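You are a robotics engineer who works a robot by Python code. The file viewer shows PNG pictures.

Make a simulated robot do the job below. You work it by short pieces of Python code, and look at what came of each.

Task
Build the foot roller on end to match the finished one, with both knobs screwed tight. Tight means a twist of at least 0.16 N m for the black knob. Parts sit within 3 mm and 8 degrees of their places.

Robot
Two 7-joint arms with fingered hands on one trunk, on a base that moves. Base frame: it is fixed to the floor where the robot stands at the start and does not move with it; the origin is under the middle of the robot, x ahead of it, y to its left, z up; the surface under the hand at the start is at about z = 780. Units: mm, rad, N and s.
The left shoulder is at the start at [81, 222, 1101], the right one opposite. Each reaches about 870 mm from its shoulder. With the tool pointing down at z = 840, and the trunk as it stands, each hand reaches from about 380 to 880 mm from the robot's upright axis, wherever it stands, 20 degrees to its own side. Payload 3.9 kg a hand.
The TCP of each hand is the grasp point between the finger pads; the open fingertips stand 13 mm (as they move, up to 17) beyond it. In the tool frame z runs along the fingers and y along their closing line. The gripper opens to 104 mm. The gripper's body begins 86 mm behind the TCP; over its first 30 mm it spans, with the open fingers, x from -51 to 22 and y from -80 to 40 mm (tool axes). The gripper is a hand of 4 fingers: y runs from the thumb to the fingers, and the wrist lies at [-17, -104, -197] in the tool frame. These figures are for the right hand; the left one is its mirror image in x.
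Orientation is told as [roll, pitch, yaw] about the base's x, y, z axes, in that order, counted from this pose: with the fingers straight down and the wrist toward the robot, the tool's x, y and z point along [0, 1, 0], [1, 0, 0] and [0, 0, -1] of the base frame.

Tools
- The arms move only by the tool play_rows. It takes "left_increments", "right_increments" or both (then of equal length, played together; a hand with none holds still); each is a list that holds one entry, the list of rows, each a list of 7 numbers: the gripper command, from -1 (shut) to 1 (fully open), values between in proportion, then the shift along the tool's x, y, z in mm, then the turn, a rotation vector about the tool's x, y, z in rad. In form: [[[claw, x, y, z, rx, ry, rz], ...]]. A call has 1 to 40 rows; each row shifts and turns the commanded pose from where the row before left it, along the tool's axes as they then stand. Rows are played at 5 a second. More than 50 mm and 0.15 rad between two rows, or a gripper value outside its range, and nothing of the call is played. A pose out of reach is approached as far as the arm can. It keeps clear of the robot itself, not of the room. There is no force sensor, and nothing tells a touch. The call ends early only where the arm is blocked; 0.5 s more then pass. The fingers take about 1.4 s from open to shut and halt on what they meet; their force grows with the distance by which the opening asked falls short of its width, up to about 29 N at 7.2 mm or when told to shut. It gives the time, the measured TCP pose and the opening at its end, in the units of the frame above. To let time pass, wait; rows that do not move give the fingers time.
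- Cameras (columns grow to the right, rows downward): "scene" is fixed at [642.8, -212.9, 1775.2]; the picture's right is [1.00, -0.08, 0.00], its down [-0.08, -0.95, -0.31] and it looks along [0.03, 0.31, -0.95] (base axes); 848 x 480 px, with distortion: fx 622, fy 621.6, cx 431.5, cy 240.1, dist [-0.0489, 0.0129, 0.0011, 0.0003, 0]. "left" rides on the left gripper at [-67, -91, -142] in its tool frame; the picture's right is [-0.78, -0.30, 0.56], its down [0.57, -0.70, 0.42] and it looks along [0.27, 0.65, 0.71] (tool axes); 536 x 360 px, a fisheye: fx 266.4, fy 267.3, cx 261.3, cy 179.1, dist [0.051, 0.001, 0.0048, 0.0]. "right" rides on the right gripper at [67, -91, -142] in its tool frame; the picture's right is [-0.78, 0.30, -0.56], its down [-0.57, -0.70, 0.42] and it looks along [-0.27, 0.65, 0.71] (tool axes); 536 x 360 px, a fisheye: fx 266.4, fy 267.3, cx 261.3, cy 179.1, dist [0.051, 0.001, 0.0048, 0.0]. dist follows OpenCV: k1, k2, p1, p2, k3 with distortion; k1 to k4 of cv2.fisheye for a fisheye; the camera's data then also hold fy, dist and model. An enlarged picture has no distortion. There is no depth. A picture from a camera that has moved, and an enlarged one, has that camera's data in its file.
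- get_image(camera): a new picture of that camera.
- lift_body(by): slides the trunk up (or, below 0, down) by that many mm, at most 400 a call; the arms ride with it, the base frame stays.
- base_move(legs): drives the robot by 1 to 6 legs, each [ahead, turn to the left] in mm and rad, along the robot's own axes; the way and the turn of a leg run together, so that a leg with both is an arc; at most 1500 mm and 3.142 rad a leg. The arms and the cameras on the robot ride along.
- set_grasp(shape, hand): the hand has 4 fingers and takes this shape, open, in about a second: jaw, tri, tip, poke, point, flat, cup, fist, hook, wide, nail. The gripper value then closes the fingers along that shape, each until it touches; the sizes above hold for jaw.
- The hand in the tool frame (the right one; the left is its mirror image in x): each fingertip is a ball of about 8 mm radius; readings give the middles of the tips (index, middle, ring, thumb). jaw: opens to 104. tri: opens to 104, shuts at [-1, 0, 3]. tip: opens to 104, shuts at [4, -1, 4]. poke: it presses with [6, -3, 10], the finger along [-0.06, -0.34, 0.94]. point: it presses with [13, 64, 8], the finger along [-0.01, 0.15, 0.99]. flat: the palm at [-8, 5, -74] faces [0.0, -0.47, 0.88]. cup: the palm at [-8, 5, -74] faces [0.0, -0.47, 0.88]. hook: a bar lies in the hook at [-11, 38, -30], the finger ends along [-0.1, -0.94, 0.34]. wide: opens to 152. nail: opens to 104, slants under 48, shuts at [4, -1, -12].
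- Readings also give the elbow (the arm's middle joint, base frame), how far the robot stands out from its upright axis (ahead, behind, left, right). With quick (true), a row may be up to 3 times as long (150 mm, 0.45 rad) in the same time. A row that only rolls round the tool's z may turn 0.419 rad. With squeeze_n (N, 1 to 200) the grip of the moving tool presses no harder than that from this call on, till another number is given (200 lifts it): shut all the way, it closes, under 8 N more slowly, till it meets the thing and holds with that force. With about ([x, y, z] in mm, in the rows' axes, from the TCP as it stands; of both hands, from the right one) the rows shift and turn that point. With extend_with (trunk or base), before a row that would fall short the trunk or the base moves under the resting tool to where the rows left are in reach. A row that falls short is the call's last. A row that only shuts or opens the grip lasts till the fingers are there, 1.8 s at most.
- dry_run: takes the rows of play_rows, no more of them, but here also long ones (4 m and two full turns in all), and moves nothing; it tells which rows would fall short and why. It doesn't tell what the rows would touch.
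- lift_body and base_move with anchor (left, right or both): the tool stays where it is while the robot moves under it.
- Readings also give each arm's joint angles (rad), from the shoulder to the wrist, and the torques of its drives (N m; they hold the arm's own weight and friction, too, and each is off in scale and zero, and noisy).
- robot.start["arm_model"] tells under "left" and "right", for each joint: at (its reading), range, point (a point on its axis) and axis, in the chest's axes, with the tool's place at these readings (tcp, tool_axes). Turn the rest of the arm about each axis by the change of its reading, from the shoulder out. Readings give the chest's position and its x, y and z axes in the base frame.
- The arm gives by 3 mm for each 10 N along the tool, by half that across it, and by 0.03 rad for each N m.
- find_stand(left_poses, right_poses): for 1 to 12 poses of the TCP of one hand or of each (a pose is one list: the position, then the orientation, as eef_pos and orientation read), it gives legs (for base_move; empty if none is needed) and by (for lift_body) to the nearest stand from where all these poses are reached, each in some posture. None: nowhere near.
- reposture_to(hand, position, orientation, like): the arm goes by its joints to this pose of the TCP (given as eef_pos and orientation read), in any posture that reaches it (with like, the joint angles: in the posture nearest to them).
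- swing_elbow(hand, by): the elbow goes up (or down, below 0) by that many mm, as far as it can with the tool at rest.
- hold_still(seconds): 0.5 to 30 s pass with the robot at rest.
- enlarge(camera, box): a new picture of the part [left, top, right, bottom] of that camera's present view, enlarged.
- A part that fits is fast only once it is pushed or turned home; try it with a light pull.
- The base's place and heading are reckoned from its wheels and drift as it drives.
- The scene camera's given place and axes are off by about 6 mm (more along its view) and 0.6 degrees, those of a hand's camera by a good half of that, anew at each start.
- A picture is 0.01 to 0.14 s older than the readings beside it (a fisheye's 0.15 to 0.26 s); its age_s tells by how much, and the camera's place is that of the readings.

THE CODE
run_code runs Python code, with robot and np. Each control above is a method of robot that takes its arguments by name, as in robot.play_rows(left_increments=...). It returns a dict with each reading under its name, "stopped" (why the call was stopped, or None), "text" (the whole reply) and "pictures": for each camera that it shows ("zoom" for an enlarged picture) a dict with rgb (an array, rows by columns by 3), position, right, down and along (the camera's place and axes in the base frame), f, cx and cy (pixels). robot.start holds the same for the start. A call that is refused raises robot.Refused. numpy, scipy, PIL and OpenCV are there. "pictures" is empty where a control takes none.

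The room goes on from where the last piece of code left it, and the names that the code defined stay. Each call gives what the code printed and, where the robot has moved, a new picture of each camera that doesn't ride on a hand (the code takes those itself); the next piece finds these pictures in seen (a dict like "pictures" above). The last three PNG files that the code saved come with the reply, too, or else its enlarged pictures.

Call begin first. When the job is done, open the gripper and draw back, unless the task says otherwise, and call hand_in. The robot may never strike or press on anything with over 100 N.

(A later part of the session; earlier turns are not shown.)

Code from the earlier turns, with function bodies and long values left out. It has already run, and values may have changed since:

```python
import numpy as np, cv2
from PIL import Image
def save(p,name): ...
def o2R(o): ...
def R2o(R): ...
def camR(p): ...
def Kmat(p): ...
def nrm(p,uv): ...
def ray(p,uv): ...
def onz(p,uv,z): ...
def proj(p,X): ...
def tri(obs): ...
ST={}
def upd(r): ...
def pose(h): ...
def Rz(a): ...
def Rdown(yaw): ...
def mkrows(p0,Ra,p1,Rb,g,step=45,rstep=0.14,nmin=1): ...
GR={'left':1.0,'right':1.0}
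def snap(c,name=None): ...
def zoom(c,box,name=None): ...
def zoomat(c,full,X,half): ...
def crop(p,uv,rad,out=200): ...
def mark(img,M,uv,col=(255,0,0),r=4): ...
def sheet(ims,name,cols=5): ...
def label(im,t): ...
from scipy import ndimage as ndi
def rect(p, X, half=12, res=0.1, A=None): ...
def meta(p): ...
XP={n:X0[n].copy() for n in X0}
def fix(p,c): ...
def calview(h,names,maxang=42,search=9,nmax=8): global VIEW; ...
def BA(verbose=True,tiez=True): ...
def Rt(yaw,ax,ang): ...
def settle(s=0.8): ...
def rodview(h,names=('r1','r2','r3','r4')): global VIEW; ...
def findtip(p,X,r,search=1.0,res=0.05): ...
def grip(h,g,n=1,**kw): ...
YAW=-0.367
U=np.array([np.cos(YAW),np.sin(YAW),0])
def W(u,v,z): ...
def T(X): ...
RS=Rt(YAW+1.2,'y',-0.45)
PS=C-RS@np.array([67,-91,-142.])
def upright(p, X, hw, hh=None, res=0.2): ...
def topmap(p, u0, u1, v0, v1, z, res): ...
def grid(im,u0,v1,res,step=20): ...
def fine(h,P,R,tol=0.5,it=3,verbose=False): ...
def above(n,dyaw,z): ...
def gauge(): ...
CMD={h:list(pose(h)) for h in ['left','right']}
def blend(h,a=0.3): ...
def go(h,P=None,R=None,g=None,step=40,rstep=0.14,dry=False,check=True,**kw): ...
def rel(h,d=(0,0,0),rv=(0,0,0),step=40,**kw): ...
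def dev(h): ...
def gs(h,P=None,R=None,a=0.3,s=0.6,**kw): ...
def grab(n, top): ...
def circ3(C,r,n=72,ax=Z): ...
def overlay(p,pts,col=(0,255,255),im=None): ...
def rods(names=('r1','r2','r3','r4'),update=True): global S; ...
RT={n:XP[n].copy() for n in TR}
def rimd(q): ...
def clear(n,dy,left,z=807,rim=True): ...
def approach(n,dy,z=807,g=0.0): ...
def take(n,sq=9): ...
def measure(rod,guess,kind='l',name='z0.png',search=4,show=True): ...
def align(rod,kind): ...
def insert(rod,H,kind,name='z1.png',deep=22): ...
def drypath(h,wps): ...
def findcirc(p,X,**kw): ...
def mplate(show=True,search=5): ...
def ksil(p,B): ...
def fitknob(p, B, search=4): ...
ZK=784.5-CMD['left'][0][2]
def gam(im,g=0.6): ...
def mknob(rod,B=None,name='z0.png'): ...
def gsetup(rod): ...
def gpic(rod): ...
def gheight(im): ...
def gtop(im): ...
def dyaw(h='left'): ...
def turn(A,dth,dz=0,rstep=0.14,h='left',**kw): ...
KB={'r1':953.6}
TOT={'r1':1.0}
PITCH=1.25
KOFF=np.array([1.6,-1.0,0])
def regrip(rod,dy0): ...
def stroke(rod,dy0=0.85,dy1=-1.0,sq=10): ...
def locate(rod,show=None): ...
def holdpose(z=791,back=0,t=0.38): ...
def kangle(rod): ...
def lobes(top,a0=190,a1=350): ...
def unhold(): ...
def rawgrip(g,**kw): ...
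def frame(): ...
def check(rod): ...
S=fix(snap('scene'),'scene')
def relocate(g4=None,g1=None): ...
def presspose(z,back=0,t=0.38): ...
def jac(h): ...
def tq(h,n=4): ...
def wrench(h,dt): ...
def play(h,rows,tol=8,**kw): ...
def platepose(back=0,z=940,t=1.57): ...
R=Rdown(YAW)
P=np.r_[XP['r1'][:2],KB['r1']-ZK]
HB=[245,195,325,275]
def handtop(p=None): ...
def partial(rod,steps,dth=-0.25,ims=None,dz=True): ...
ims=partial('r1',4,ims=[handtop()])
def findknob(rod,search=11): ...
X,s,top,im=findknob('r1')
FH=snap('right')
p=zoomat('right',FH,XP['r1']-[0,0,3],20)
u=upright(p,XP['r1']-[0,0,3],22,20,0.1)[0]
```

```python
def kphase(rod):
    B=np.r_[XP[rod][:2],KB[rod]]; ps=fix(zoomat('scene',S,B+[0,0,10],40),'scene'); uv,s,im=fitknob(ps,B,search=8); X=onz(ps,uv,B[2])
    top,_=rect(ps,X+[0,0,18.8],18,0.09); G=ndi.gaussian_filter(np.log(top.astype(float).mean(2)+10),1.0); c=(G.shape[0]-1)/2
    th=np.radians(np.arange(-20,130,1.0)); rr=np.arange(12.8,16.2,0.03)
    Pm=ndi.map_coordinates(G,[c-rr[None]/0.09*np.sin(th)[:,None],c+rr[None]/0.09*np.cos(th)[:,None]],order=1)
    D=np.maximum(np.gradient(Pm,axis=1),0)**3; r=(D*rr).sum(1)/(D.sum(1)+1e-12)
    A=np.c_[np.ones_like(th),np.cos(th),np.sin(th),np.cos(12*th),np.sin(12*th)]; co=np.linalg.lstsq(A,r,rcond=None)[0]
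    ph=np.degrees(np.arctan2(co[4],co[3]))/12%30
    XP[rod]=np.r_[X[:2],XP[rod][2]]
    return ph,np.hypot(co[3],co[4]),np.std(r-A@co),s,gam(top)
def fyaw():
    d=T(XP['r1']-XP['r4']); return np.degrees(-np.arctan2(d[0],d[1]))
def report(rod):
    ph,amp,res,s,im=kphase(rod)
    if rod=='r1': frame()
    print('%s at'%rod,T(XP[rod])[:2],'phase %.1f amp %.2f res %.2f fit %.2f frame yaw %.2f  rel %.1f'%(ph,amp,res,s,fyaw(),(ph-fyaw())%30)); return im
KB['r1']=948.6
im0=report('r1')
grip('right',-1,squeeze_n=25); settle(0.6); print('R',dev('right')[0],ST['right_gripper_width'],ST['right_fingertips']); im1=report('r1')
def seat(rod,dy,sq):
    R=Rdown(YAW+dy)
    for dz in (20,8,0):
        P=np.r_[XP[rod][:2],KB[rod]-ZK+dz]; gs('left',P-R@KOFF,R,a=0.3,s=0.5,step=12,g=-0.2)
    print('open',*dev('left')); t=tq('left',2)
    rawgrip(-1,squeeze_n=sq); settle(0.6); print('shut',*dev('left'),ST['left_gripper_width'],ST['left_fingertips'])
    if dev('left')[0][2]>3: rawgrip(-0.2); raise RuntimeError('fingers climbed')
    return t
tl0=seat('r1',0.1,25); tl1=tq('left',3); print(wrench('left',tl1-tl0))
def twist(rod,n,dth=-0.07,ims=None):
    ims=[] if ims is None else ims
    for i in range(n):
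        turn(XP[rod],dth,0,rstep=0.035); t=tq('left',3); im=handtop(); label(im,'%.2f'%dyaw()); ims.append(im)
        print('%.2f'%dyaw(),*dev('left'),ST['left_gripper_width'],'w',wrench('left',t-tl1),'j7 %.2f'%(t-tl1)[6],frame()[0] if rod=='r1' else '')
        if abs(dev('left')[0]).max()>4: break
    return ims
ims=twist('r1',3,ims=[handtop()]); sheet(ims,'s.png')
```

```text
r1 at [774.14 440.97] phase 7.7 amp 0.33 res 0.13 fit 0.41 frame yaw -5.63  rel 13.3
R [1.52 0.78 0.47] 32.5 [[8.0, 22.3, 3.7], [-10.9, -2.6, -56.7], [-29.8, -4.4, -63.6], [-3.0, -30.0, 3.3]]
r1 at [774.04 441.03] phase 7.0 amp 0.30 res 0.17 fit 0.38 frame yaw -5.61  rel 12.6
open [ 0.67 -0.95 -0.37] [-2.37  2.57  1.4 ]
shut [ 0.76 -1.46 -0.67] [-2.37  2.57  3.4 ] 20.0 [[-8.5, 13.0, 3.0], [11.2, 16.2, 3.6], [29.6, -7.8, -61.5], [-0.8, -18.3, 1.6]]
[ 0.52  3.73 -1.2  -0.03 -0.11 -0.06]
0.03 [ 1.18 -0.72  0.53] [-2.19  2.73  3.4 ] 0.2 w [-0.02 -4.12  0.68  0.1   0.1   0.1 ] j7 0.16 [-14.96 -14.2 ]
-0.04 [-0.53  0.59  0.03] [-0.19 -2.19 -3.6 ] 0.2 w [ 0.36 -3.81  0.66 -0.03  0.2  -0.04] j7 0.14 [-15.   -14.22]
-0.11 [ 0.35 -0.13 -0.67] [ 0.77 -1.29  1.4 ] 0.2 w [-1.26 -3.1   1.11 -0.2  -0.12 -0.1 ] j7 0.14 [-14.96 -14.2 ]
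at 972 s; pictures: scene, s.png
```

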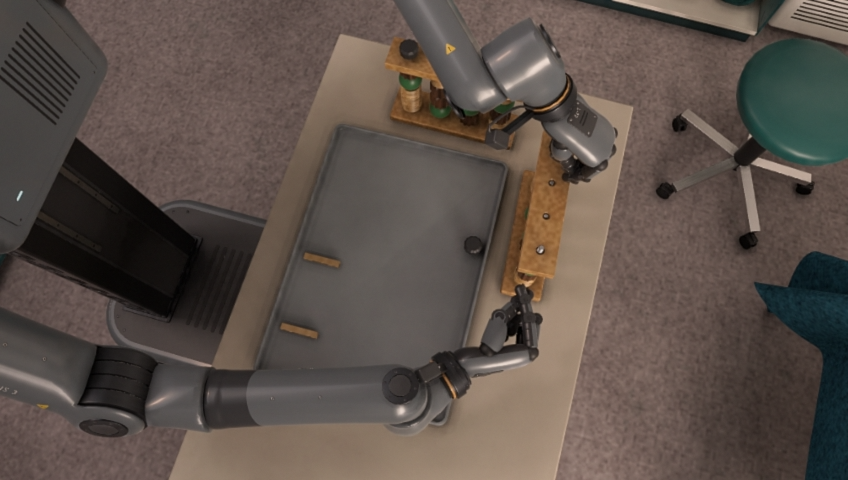

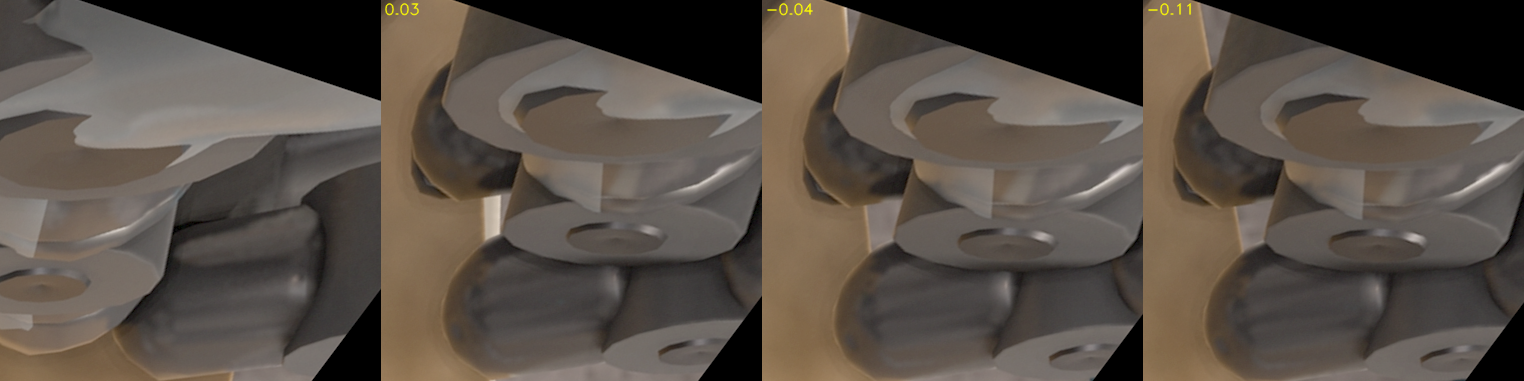

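```python
zoom('scene',[470,110,650,340],'z0.png')
rel('left',[0,0,60],step=10); grip('left',-0.1)
Rr=CMD['right'][1]; rel('right',-Rr[:,2]*50,step=12); grip('right',0.45); rel('left',W(-60,60,30)); settle(0.8); blend('left'); blend('right')
ps=fix(zoom('scene',[470,110,650,320]),'scene'); Image.fromarray(grid(topmap(ps,715,825,265,530,948,0.3),715,530,0.3,10)).save('z1.png')
snap('right','right.png')
```

```text
at 979 s; pictures: scene, z0.png, z1.png, right.png
```

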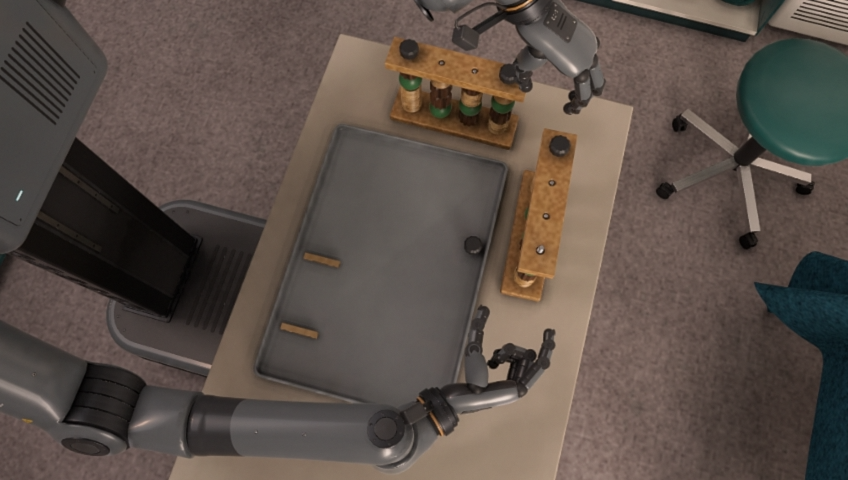

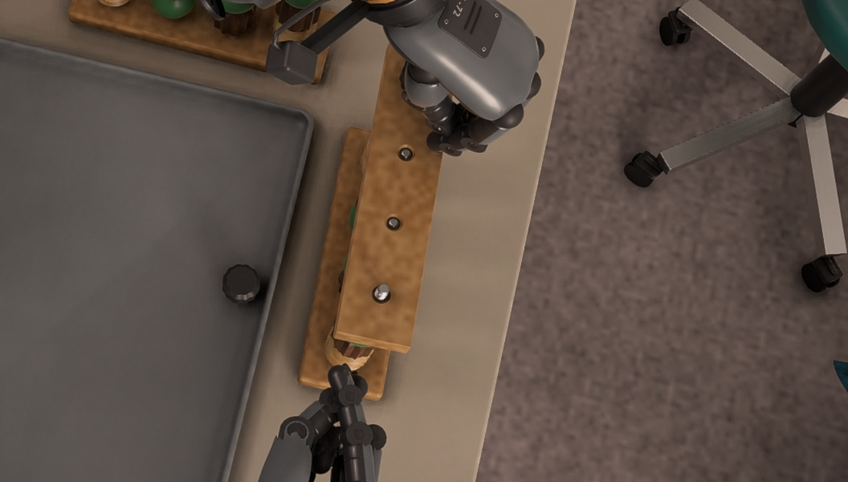

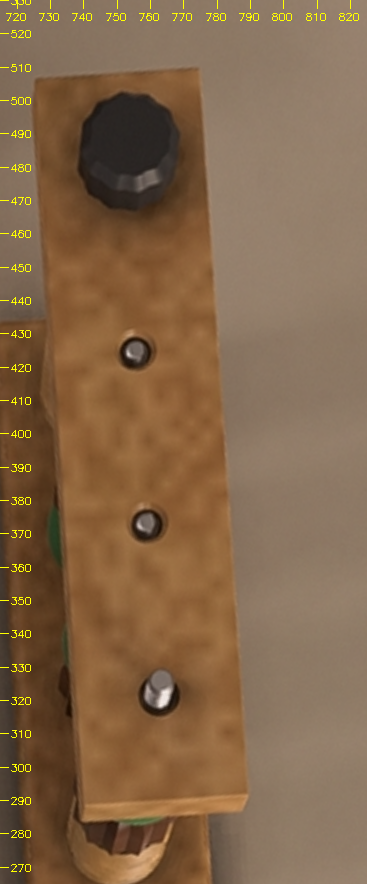

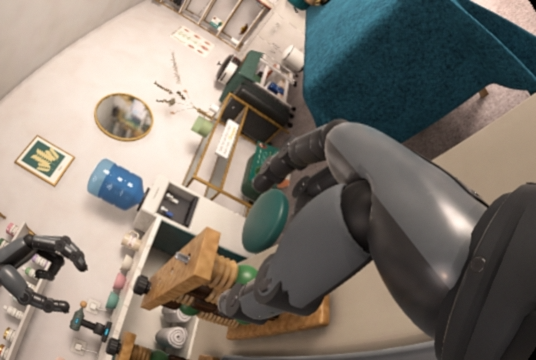

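```python
XP['r4']=W(762.2,320.8,960.51); XP['r1']=W(751.8,476.3,960.52)
ps=fix(zoomat('scene',S,XP['r4'],40),'scene'); Y,rr,s,vis=findtip(ps,XP['r4'],3,search=3); XP['r4']=Y; print(T(Y),s)
def frame(search=2.5):
    g=np.r_[XP['r4'][:2],RT['r4'][2]]; ps=fix(zoomat('scene',S,g,40),'scene'); Y,rr,s,vis=findtip(ps,g,3,search=search)
    if s>0.55: XP['r4']=Y
    else: print('r4 tip not found')
    return T(Y)[:2],round(s,2)
im=report('r1')
print(drypath('right',[platepose(40),platepose(-4)]))
P,R=platepose(35); gs('right',P,R,step=15,a=0.4); P,R=platepose(12); gs('right',P,R,step=8,a=0.3); P,R=platepose(-4); gs('right',P,R,step=4,a=0.2); print(dev('right'))
grip('right',-1,squeeze_n=10); settle(0.6); print('R',dev('right')[0],ST['right_gripper_width'],ST['right_fingertips']); im=report('r1')
KOFF=np.array([0.2,-0.9,0])
P=np.r_[XP['r1'][:2],KB['r1']-ZK+45]; gs('left',P,Rdown(YAW+0.1),g=-0.2)
for dz in (20,8,0):
    P=np.r_[XP['r1'][:2],KB['r1']-ZK+dz]; R=Rdown(YAW+0.1); gs('left',P-R@KOFF,R,a=0.3,s=0.5,step=12)
def inhand(show=None):
    # knob's place in the tool frame, from the hand camera
    p=fix(zoom('left',[225,175,345,295]),'left'); q,Q=pose('left'); B=q+Q@[0.5,-1,-ZK]
    uv,s,im=fitknob(p,B,search=5); X=onz(p,uv,B[2]); return (Q.T@(X-q))[:2],round(s,2),gam(im)
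o,s,im2=inhand(); print(o,s,dev('left')); sheet([im2,im[:400,:400]],'s.png')
```

```text
[762.32 321.75 960.51] 0.8282140144667729
r1 at [752.33 477.19] phase 18.2 amp 0.36 res 0.04 fit 0.43 frame yaw 3.66  rel 14.5
every row is in reach
(array([-0.82, -0.25, -0.75]), array([ 1.74, -2.29,  2.41]))
R [-0.8  -0.03 -0.55] 42.6 [[9.3, 26.9, 4.5], [-10.9, -2.6, -53.4], [-30.1, -7.1, -60.6], [-1.4, -30.8, 2.8]]
r1 at [752.26 477.17] phase 18.0 amp 0.36 res 0.04 fit 0.42 frame yaw 3.68  rel 14.3
[-3.98  1.54] 0.27 (array([-0.47,  0.84, -0.79]), array([ 1.81,  3.  , -0.  ]))
at 993 s; pictures: scene, s.png
```

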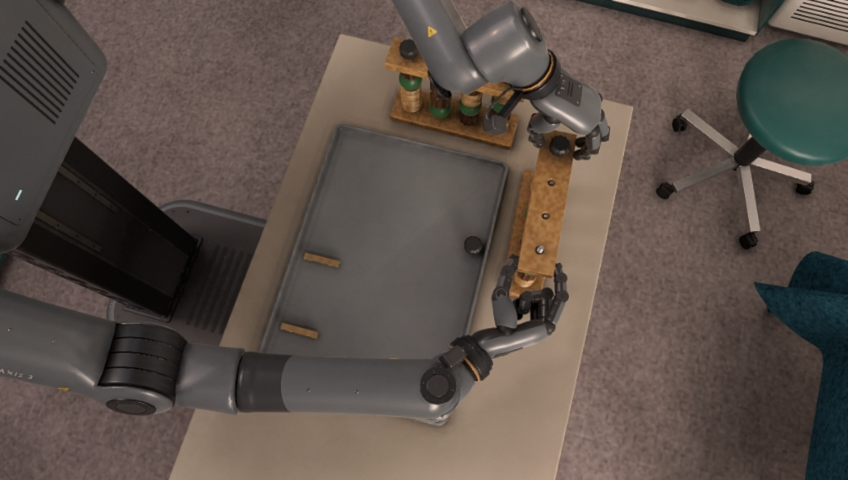

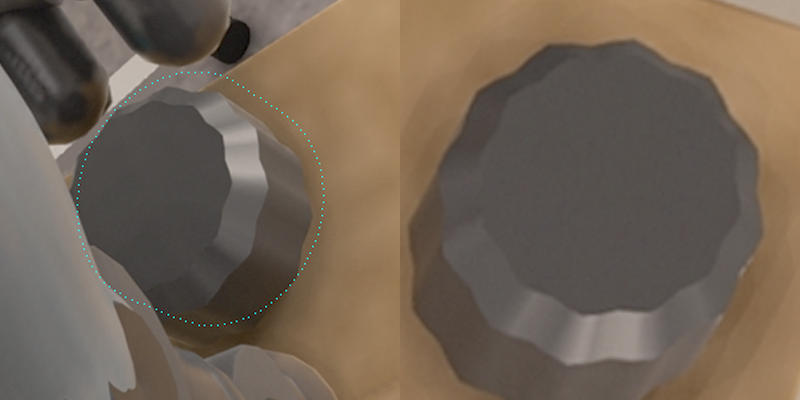

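```python
def inhand():
    p=fix(zoom('left',[225,175,345,295]),'left'); q,Q=pose('left'); B=q+Q@[0.5,-1,0]; B[2]=q[2]+KB[ROD]-CMD['left'][0][2]
    F=p['rgb'].astype(float); G=ndi.gaussian_filter((F[...,0]-F[...,2])/(F.sum(2)+20),1.0)
    s0,n=ksil(p,B); k=(n[:,0]>0.15); s1,n1=s0[k],n[k]; sc=p['f']/((B-p['position'])@p['along'])
    g=np.arange(-4*sc,4*sc,0.08*sc); gx,gy=np.meshgrid(g,g); w=0.7*sc
    f=lambda k: ndi.map_coordinates(G,[s1[:,1]+k*n1[:,1]+gy[...,None],s1[:,0]+k*n1[:,0]+gx[...,None]],order=1,mode='nearest')
    s=ndi.gaussian_filter(np.clip(f(w)-f(-w),-.06,.06).mean(-1),2); i=np.unravel_index(s.argmax(),s.shape); sh=np.array([gx[i],gy[i]])
    im=gam(p['rgb'])
    for a in s0+sh: cv2.circle(im,(int(round(a[0])),int(round(a[1]))),0,(0,255,255),-1)
    o=dict(p); o['rgb']=im; X=onz(p,proj(p,B)[0]+sh,B[2])
    return (Q.T@(X-q))[:2],round(s[i],3),crop(o,proj(p,B+[0,0,11])[0],26*sc,400)[0]
ROD='r1'
o,s,im=inhand(); print(o,s); sheet([im,cv2.resize(handtop(),(400,400))],'s.png')
```

```text
[-1.28  0.49] 0.058
at 993 s; pictures: s.png
```

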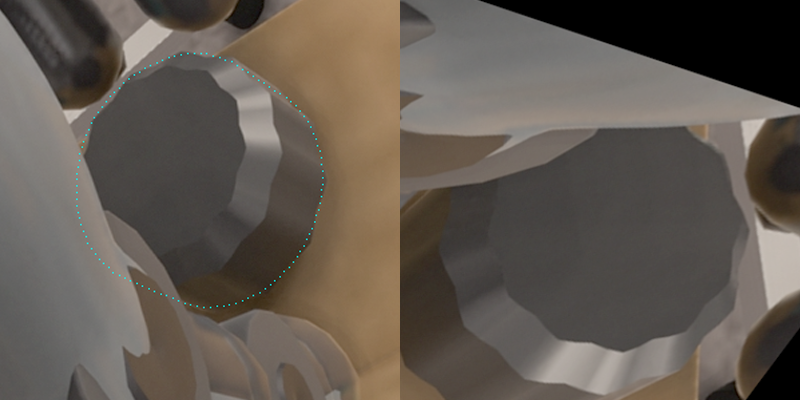

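```python
def centre(target=(0.2,-0.7),it=2):
    for i in range(it):
        o,s,im=inhand(); e=o-np.array(target); print(' in hand',o,s)
        if np.linalg.norm(e)<0.6 or s<0.03: return
        rel('left',CMD['left'][1]@np.r_[0.7*e,0]); settle(0.6)
    print(' in hand',inhand()[0])
def axis(): return CMD['left'][0]+CMD['left'][1]@[0.3,-0.8,0]
def twist(rod,n,dth=-0.07,ims=None):
    ims=[] if ims is None else ims
    for i in range(n):
        turn(axis(),dth,0,rstep=0.035); t=tq('left',2); im=handtop(); label(im,'%.2f'%dyaw()); ims.append(im); o=inhand()[0]
        print('%.2f'%dyaw(),*dev('left'),ST['left_gripper_width'],'in hand',o,'w',wrench('left',t-tl0),'j7 %.2f'%(t-tl0)[6],frame()[0] if rod=='r1' else '')
        if abs(dev('left')[0]).max()>4 or abs(o[0])>3 or ST['left_gripper_width']<15: print('halt'); break
    return ims
centre(); tl0=tq('left',3)
rawgrip(-1,squeeze_n=15); settle(0.6); print('shut',*dev('left'),ST['left_gripper_width'],ST['left_fingertips'],inhand()[0],frame())
ims=[handtop()]
if dev('left')[0][2]>3 or abs(inhand()[0][0])>2.5: rawgrip(-0.2)
else: ims=twist('r1',3,ims=ims)
sheet(ims,'s.png')
```

```text
in hand [-1.28  0.49] 0.058
 in hand [-0.09  1.03] 0.049
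 in hand [ 1.13 -2.51]
shut [-0.62 -1.12  1.11] [ 1.81  3.   -0.  ] 21.3 [[-7.4, 14.9, 4.2], [10.5, 15.8, 4.1], [30.4, -6.4, -60.8], [0.4, -22.8, 3.1]] [ 1.07 -2.36] (array([762.03, 321.81]), np.float64(0.83))
0.03 [-0.79 -0.59  1.01] [0.01 2.8  4.  ] 20.1 in hand [ 0.87 -3.45] w [-0.34  0.01 -0.88 -0.06 -0.18 -0.1 ] j7 -0.06 [761.84 322.  ]
-0.04 [ 0.06  0.1  -0.19] [ 1.19  2.76 12.  ] 20.1 in hand [-0.89 -2.43] w [ 3.21 -0.76 -1.6   0.04  0.38 -0.24] j7 -0.16 [761.79 321.87]
-0.11 [ 0.31  0.14 -0.19] [ 3.37  2.47 14.99] 19.9 in hand [ 0.89 -3.13] w [ 0.91  0.62 -0.38 -0.17  0.16 -0.45] j7 -0.27 [761.7  321.95]
at 1004 s; pictures: scene, s.png
```

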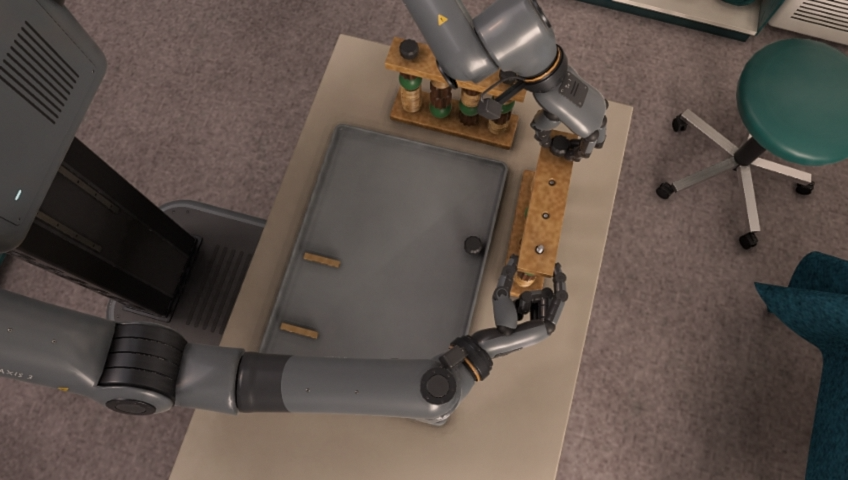

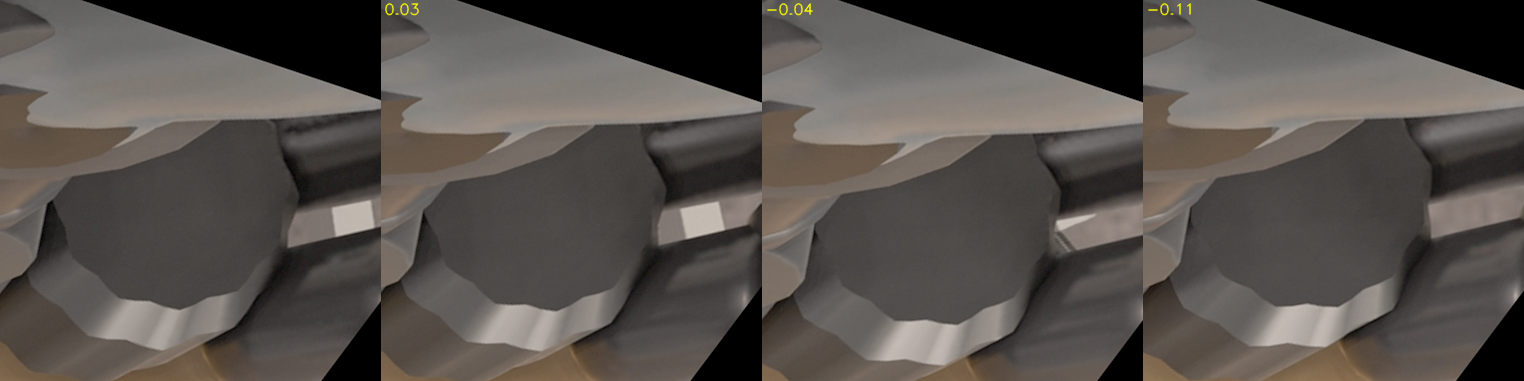

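```python
ims=twist('r1',1); t=tq('left',4); print(wrench('left',t-tl0),dev('left'))
grip('left',-0.2); tl2=tq('left',4); print('released',dev('left'),'loaded minus released',wrench('left',t-tl2))
rel('left',[0,0,40],step=12); rel('left',W(-20,30,10)); settle(0.6); blend('left')
im=report('r1'); sheet([cv2.resize(ims[0],(400,400)),im[:400,:400]],'s.png')
```

```text
-0.18 [ 0.22  0.78 -0.19] [ 3.71  3.21 12.99] 19.7 in hand [-0.35 -3.97] w [ 1.7   0.32 -0.67 -0.31  0.2  -0.53] j7 -0.23 [761.59 321.96]
[ 1.35  0.21 -0.87 -0.34  0.33 -0.62] (array([0.31, 0.82, 0.01]), array([ 3.71,  3.21, 12.99]))
released (array([ 0.23,  0.47, -0.49]), array([2.56, 2.39, 6.  ])) loaded minus released [ 0.87 -0.65 -0.74  0.04  0.25 -0.33]
r1 at [751.99 477.64] phase 17.5 amp 0.36 res 0.04 fit 0.41 frame yaw 3.35  rel 14.1
at 1014 s; pictures: scene, s.png
```

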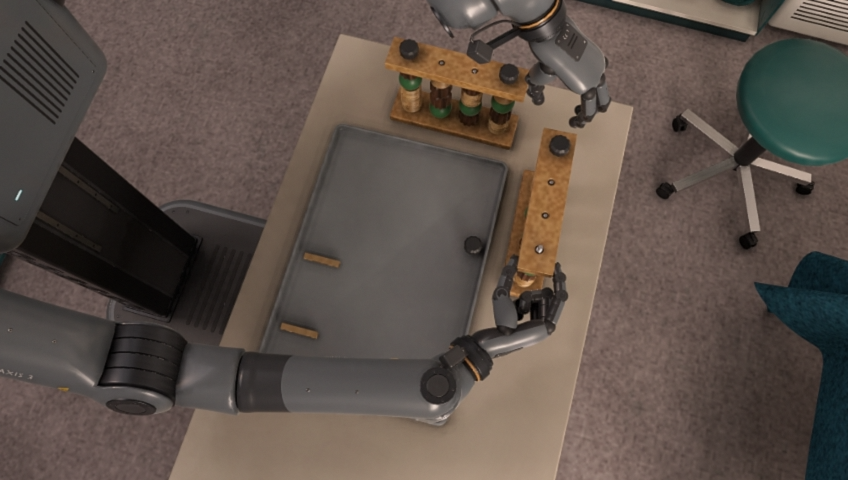

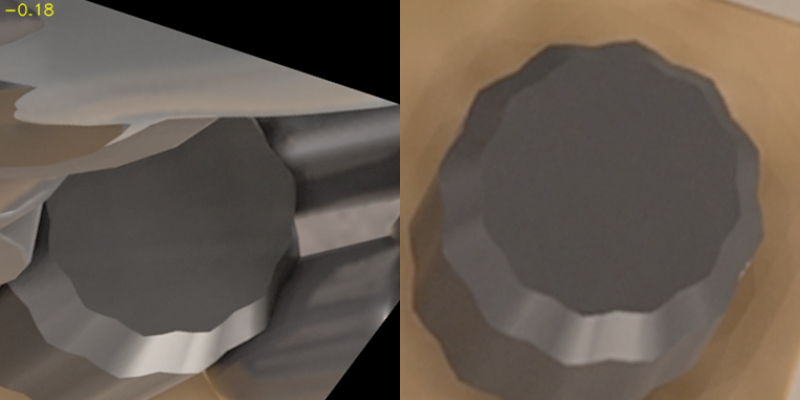

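```python
grip('right',0.45); P,R=platepose(90); go('right',P,R,step=15); gs('right',PS,RS,step=25,a=0.5,s=1); FR=snap('right'); print(dev('right'),frame())
go('left',W(620,400,1040),Rdown(YAW)); 
upd(robot.set_grasp(shape='tip',hand='left')); GR['left']=1.0; grip('left',-0.2); settle(0.5); print(ST['left_fingertips'],ST['left_gripper_width'])
R=Rdown(YAW-1.0); TOFF=np.array([-4.3,-0.7,0])
P=XP['k2'].copy(); P[2]=870
go('left',W(590,360,930),R); gs('left',P-R@TOFF-U*25,R,a=0.4,step=20); gs('left',P-R@TOFF,R,a=0.4,step=10); print(dev('left'),T(ST['left_elbow']))
zoom('right',[90,0,290,200],'z0.png'); zoom('scene',[420,100,620,320],'z1.png')
```

```text
Traceback (most recent call last):
  File "code108", line 2, in <module>
    grip('right',0.45); P,R=platepose(90); go('right',P,R,step=15); gs('right',PS,RS,step=25,a=0.5,s=1); FR=snap('right'); print(dev('right'),frame())
                                                                    ~~^^^^^^^^^^^^^^^^^^^^^^^^^^^^^^^^^
  File "code29", line 29, in gs
    go(h,P,R,**kw); settle(s); blend(h,a)
    ~~^^^^^^^^^^^^
  File "code29", line 21, in go
    if not t.startswith('every'): raise RuntimeError(t)
                                  ^^^^^^^^^^^^^^^^^^^^^
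RuntimeError: right hand would fall short: row 7 (row 7: the arm is stretched; short by 6.0 mm and 0.07 rad; another posture of the arm reaches the last pose; with extend_with the robot looks for a place from which the rows are in reach)
at 1017 s; pictures: scene
```

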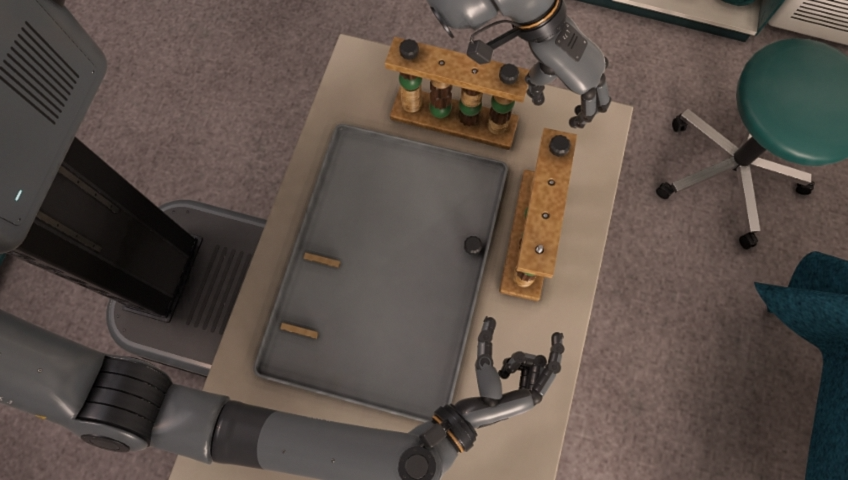

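```python
Rw=presspose(900)[1]
print(drypath('right',[(W(720,130,930),Rw),(PS,RS)]))
go('right',W(720,130,930),Rw,step=25); gs('right',PS,RS,step=25,a=0.5,s=1); FR=snap('right'); print(dev('right'),frame())
go('left',W(620,400,1040),Rdown(YAW)); 
upd(robot.set_grasp(shape='tip',hand='left')); GR['left']=1.0; grip('left',-0.2); settle(0.5); print(ST['left_fingertips'],ST['left_gripper_width'])
R=Rdown(YAW-1.0); TOFF=np.array([-4.3,-0.7,0])
P=XP['k2'].copy(); P[2]=870
go('left',W(590,360,930),R); gs('left',P-R@TOFF-U*25,R,a=0.4,step=20); gs('left',P-R@TOFF,R,a=0.4,step=10); print(dev('left'),T(ST['left_elbow']))
zoom('right',[90,0,290,200],'z0.png'); zoom('scene',[420,100,620,320],'z1.png')
```

```text
every row is in reach
(array([0.6 , 0.15, 0.44]), array([-1.26, -0.48,  1.57])) (array([760.97, 322.04]), np.float64(0.84))
[[-9.5, 28.6, 5.3], [10.8, -2.6, -46.5], [30.3, -7.8, -54.3], [-0.2, -30.1, 3.1]] 41.1
(array([ 0.08, -0.26,  0.12]), array([-0.18, -0.83, -1.8 ])) [ 366.58  617.67 1230.4 ]
at 1034 s; pictures: scene, z0.png, z1.png
```

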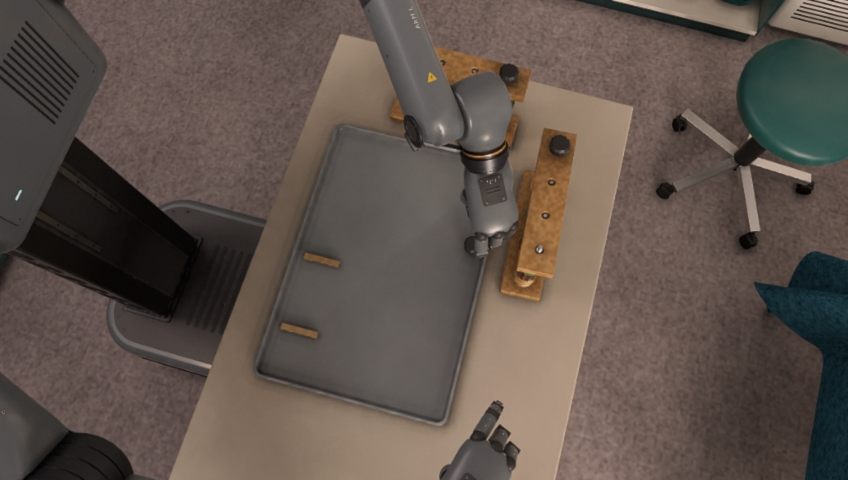

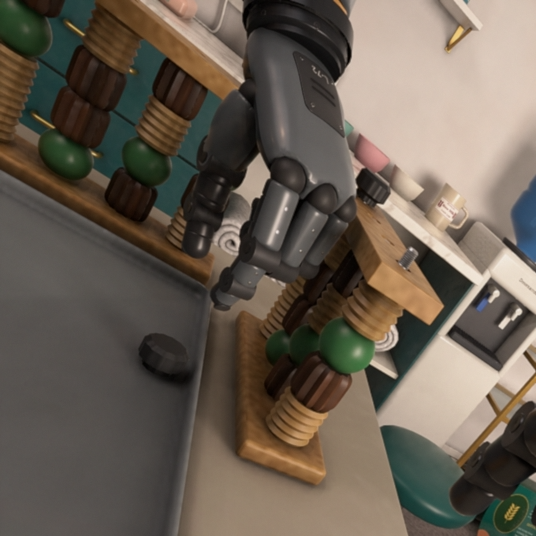

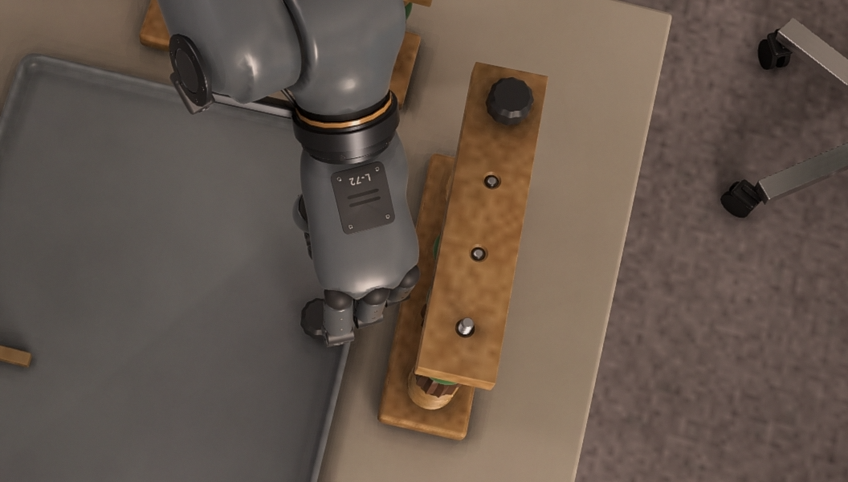

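```python
P[2]=820; gs('left',P-R@TOFF-U*0.5,R,a=0.3,step=12); P[2]=802; gs('left',P-R@TOFF-U*0.5,R,a=0.0,step=4); print(dev('left'))
grip('left',-1,squeeze_n=6); settle(0.5); print(ST['left_gripper_width'],ST['left_fingertips'])
save(zoomat('right',FR,XP['k2'],30),'z0.png')
if ST['left_gripper_width']>20:
    rel('left',[0,0,2.5],step=2); rel('left',W(-90,-15,0),step=10); rel('left',[0,0,-2.5],step=1.5); settle(0.5)
    K2=CMD['left'][0]+R@TOFF
    grip('left',-0.1); rel('left',[0,0,90],step=20); 
    go('left',W(600,420,930),Rdown(YAW)); upd(robot.set_grasp(shape='tri',hand='left')); GR['left']=1.0; grip('left',-0.15); settle(0.5); blend('left')
    B=np.r_[K2[:2],784.5]; ps=fix(zoomat('scene',S,B,40),'scene'); t=T(B); print(t)
    Image.fromarray(gam(grid(topmap(ps,t[0]-30,t[0]+30,t[1]-30,t[1]+30,806.3,0.125),t[0]-30,t[1]+30,0.125,10))).save('z1.png')
    uv,s,im=fitknob(ps,B); print(T(onz(ps,uv,784.5)),s)
```

```text
(array([-0.92, -0.28,  0.3 ]), array([-1.38,  0.3 , -3.  ]))
23.9 [[-8.0, 16.8, 4.3], [11.4, -3.5, -55.1], [29.7, -5.5, -63.5], [1.1, -22.8, 2.7]]
[578.8 334.6 784.5]
[578.13 335.45 784.5 ] 0.42543666538396846
at 1053 s; pictures: scene, z0.png, z1.png
```

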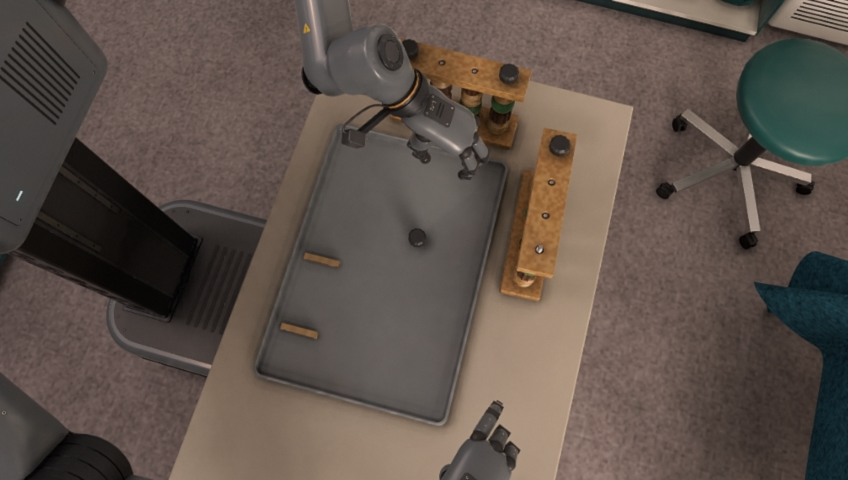

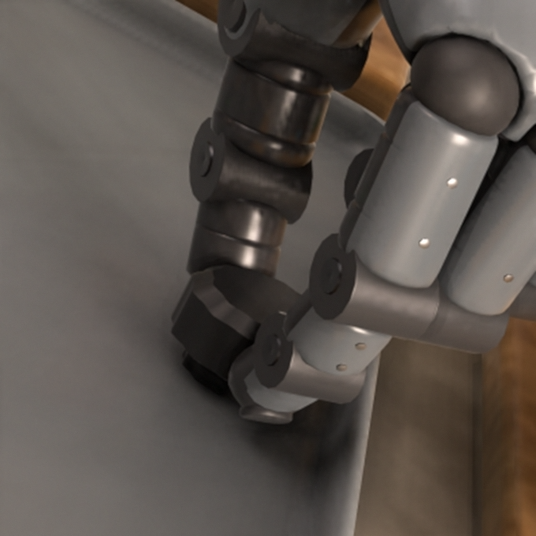

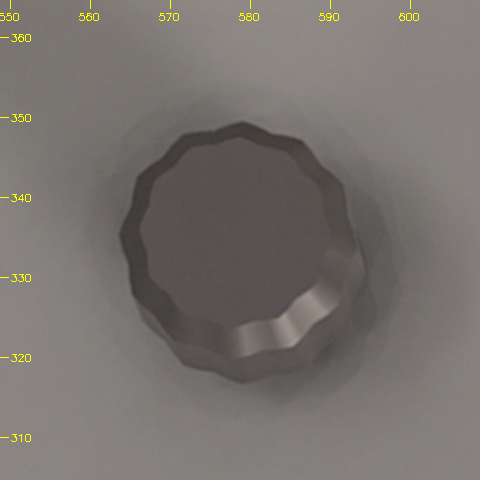

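```python
XP['k2']=W(578.3,335.3,806.3); GOFF=np.array([0.3,-0.8,0]); print(frame())
P,R=above('k2',0,880); gs('left',P,R,a=0.4); P,R=above('k2',0,845); gs('left',P,R,a=0.3,step=20); P,R=above('k2',0,815); gs('left',P,R,a=0.3,step=15)
P,R=above('k2',0,801.2); gs('left',P,R,step=5,a=0.1); print(dev('left'))
grip('left',-1,squeeze_n=8); settle(0.5); print(ST['left_gripper_width'],ST['left_fingertips'])
ZK=784.5-CMD['left'][0][2]
rel('left',[0,0,16],step=8); rel('left',[0,0,80],step=30); go('left',W(640,325,1015))
R=Rdown(YAW); P=XP['r4']+[0,0,35-ZK]; gs('left',P-R@GOFF,R,a=0.3); P=XP['r4']+[0,0,18-ZK]; gs('left',P-R@GOFF,R,a=0.3); P=XP['r4']+[0,0,5-ZK]; gs('left',P-R@GOFF,R,step=7,a=0.0,s=0.8)
B=mknob('r4')
```

```text
(array([761.04, 322.01]), np.float64(0.84))
(array([-0.33,  0.26, -0.18]), array([-1.8,  0. ,  0. ]))
23.3 [[-7.9, 18.4, 4.5], [10.9, 18.4, 4.0], [29.8, -7.4, -62.5], [0.5, -21.0, 3.5]]
left [ 1.51 -1.45  5.  ] 0.19 scene [-0.52  0.11  5.  ] 0.43 tri [-0.89 -2.2   9.26] 0.8109566865366296
at 1069 s; pictures: scene, z0.png
```

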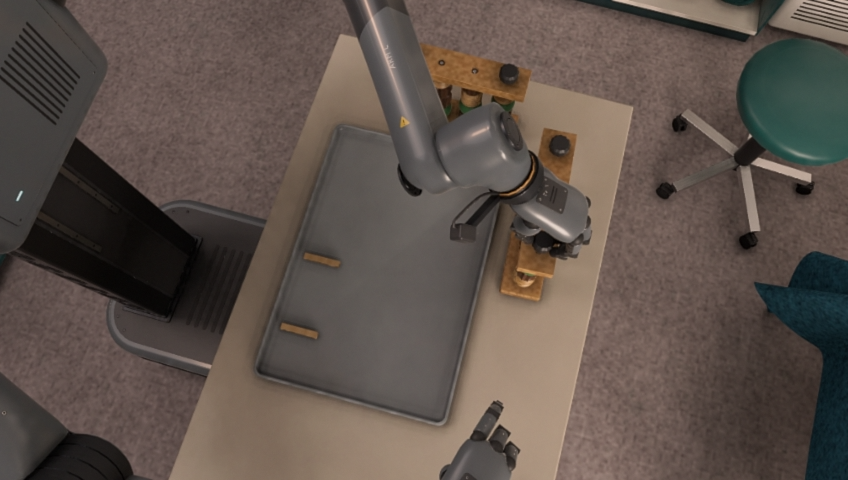

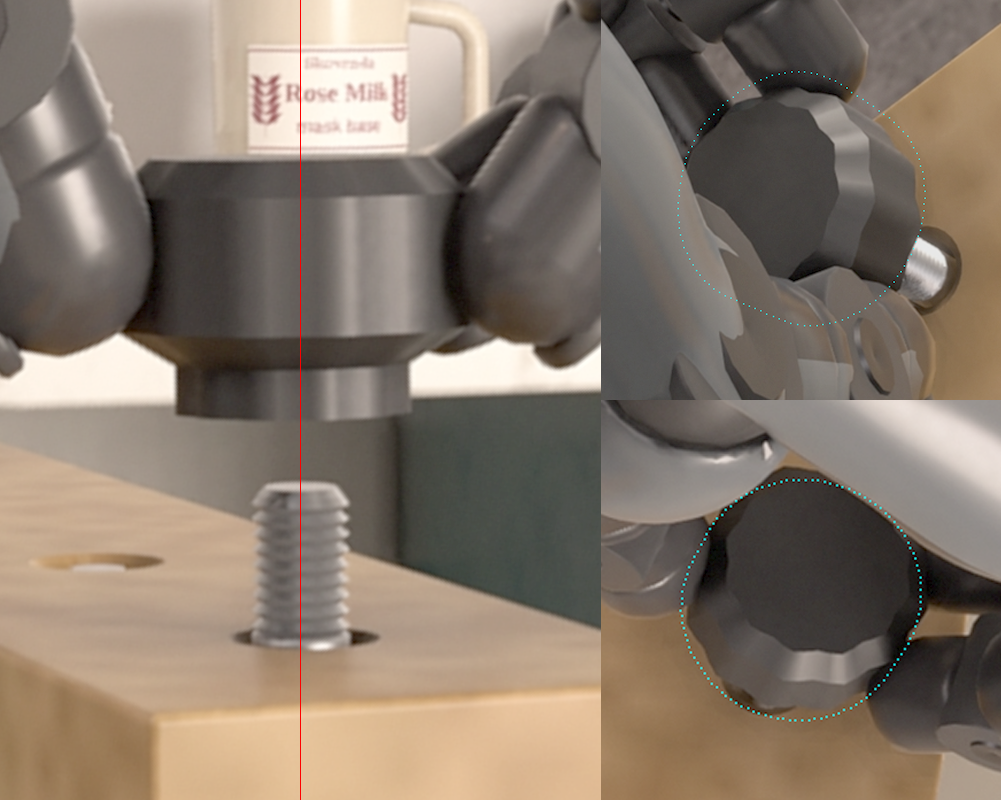

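```python
def fitknob(p,B,search=4):
    F=p['rgb'].astype(float); G=ndi.gaussian_filter((F[...,0]-F[...,2])/(F.sum(2)+20),1.0); L=ndi.gaussian_filter(np.log(F.mean(2)+10),1.0)
    G=G+0.03*L
    q,n=ksil(p,B); sc=p['f']/((B-p['position'])@p['along'])
    g=np.arange(-search*sc,search*sc,0.08*sc); gx,gy=np.meshgrid(g,g); w=0.6*sc
    f=lambda k: ndi.map_coordinates(G,[q[:,1]+k*n[:,1]+gy[...,None],q[:,0]+k*n[:,0]+gx[...,None]],order=1,mode='nearest')
    s=ndi.gaussian_filter(np.clip(f(w)-f(-w),-.1,.1).mean(-1),2)*10; i=np.unravel_index(s.argmax(),s.shape); sh=np.array([gx[i],gy[i]])
    im=p['rgb'].copy()
    for a in q+sh: cv2.circle(im,(int(round(a[0])),int(round(a[1]))),0,(0,255,255),-1)
    o=dict(p); o['rgb']=im
    return proj(p,B)[0]+sh,s[i],crop(o,q.mean(0)+sh,26*sc,400)[0]
ZK+=0.8
B=mknob('r4',name='z1.png'); d=XP['r4']-B; d[2]=0
rel('left',0.7*d+[0,0,-3.8]); settle(0.8); B=mknob('r4')
```

```text
left [ 0.26 -0.51  5.8 ] 0.18 scene [0.25 1.38 5.8 ] 0.36 tri [0.29 0.4  5.9 ] 0.8939088289277024
left [ 0.43 -2.09  2.  ] 0.22 scene [0.15 0.39 2.  ] 0.36 tri [ 0.16 -1.08  2.67] 1.186430820210062
at 1070 s; pictures: scene, z1.png, z0.png
```

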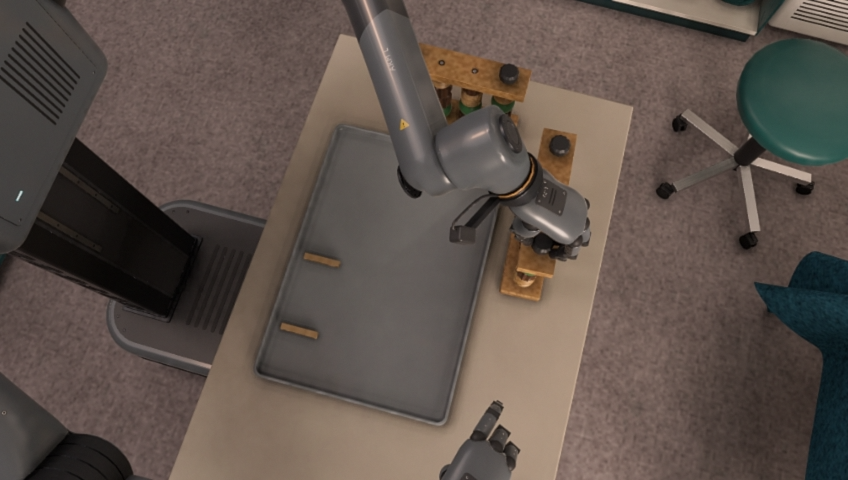

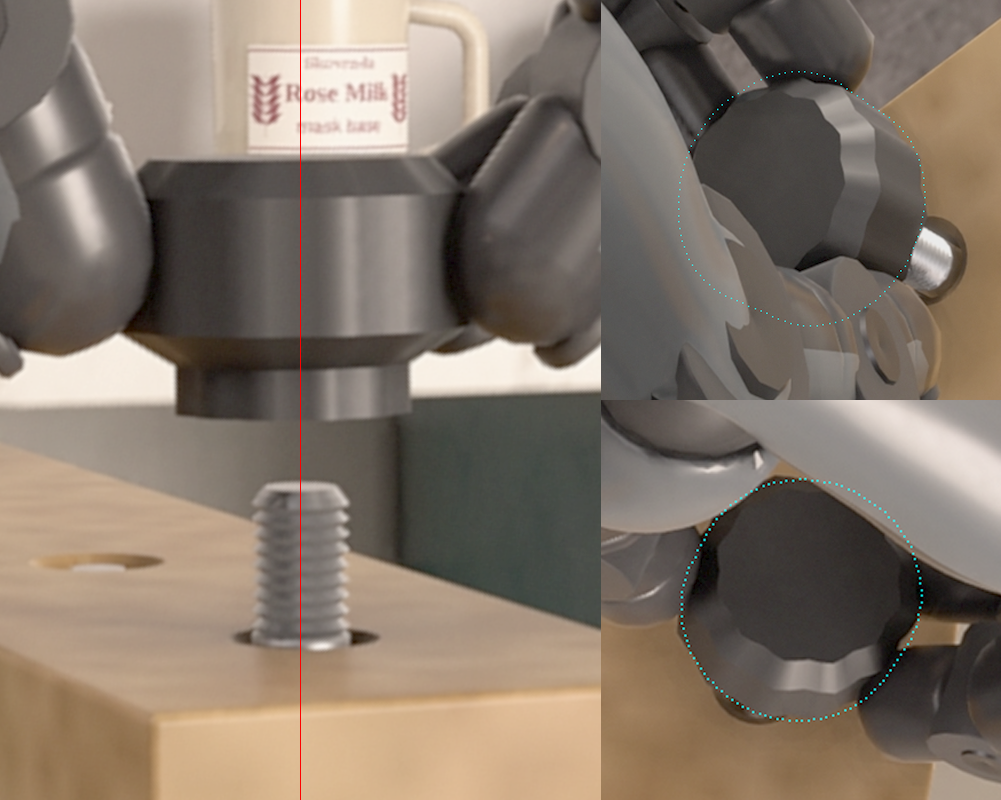

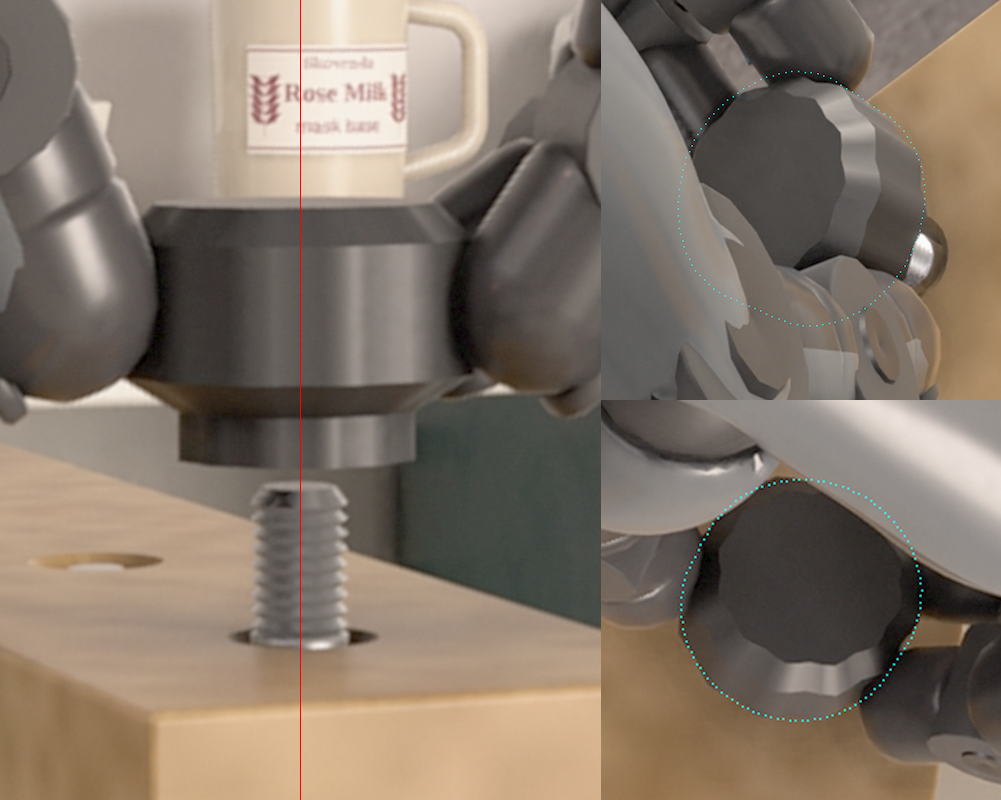

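```python
gsetup('r4'); ims=[]
for k,dz in enumerate([2.5,2,2,1.3,1.2,1.0]):
    rel('left',W(0.05,-0.2 if k<2 else 0,-dz),step=1.5); settle(0.6)
    im=gpic('r4'); ims.append(gam(im)); print('cmd bottom',round(CMD['left'][0][2]+ZK-XP['r4'][2],1),gtop(im),dev('left')[0],ST['left_joint torques'])
    if k<3 and dev('left')[0][2]>2.2: break
sheet(ims[1:],'s.png',5)
```

```text
cmd bottom -0.5 75.0 [0.61 0.89 0.41] [17.77, 8.52, 9.08, -0.85, -1.17, 0.42, -0.02]
cmd bottom -2.5 100.7 [ 0.51 -0.43  0.31] [18.25, 8.96, 8.97, -0.8, -1.14, 0.38, -0.02]
cmd bottom -4.5 104.2 [-0.78  0.27  0.61] [17.9, 8.4, 8.68, -0.62, -1.19, 0.4, 0.01]
cmd bottom -5.8 122.6 [ 0.54 -0.49 -0.09] [18.63, 8.93, 9.46, -0.65, -1.32, 0.56, 0.05]
cmd bottom -7.0 125.2 [ 0.58 -0.45  0.81] [17.54, 8.62, 8.37, -0.33, -0.97, 0.34, -0.02]
cmd bottom -8.0 125.1 [ 0.44 -0.49  1.71] [16.97, 8.05, 7.65, -0.3, -0.9, 0.32, 0.01]
at 1078 s; pictures: scene
```

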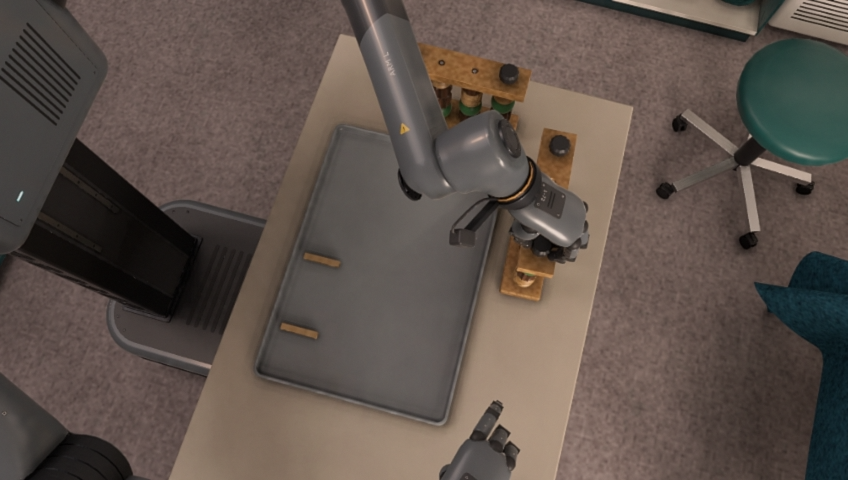

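```python
KB['r4']=953.8; TOT['r4']=0; ROD='r4'; print(CMD['left'][1].T@(XP['r4']-CMD['left'][0]))
ims=[ims[-1]]
turn(XP['r4'],-1.0,-0.2,rstep=0.1); settle(0.6); KB['r4']-=0.2; TOT['r4']+=1; ims.append(gam(gpic('r4'))); print(dev('left'),ST['left_gripper_width'],T(ST['left_elbow']))
ZK=-16.7; KOFF=np.array([0.5,-0.8,0])
def check(rod):
    regrip(rod,0.0); settle(0.5); B=np.r_[XP[rod][:2],KB[rod]]
    ps=fix(zoomat('scene',S,B+[0,0,10],40),'scene'); uv,s,im=fitknob(ps,B,search=7); X=onz(ps,uv,B[2]); o,s2,_=inhand()
    print(' tot %.1f KB %.2f moved'%(TOT[rod],KB[rod]),T(X-XP[rod])[:2],round(s,2),'in hand',o,'expected',(CMD['left'][1].T@(X-CMD['left'][0]))[:2])
    if s>0.2: XP[rod]=np.r_[X[:2],XP[rod][2]]
    else: raise RuntimeError('knob not found')
    return gam(gpic(rod)),cv2.resize(gam(im),(441,481))
ims+=check('r4'); sheet(ims,'s.png',4)
```

```text
[ 1.67 -0.93  7.88]
(array([ 0.17, -0.31,  2.21]), array([-5.66, -6.  , -1.99])) 21.5 [ 393.37  559.4  1212.2 ]
 tot 1.0 KB 953.60 moved [ 0.13 -0.35] 0.64 in hand [ 1.34 -2.41] expected [ 0.15 -0.67]
at 1086 s; pictures: scene, s.png
```

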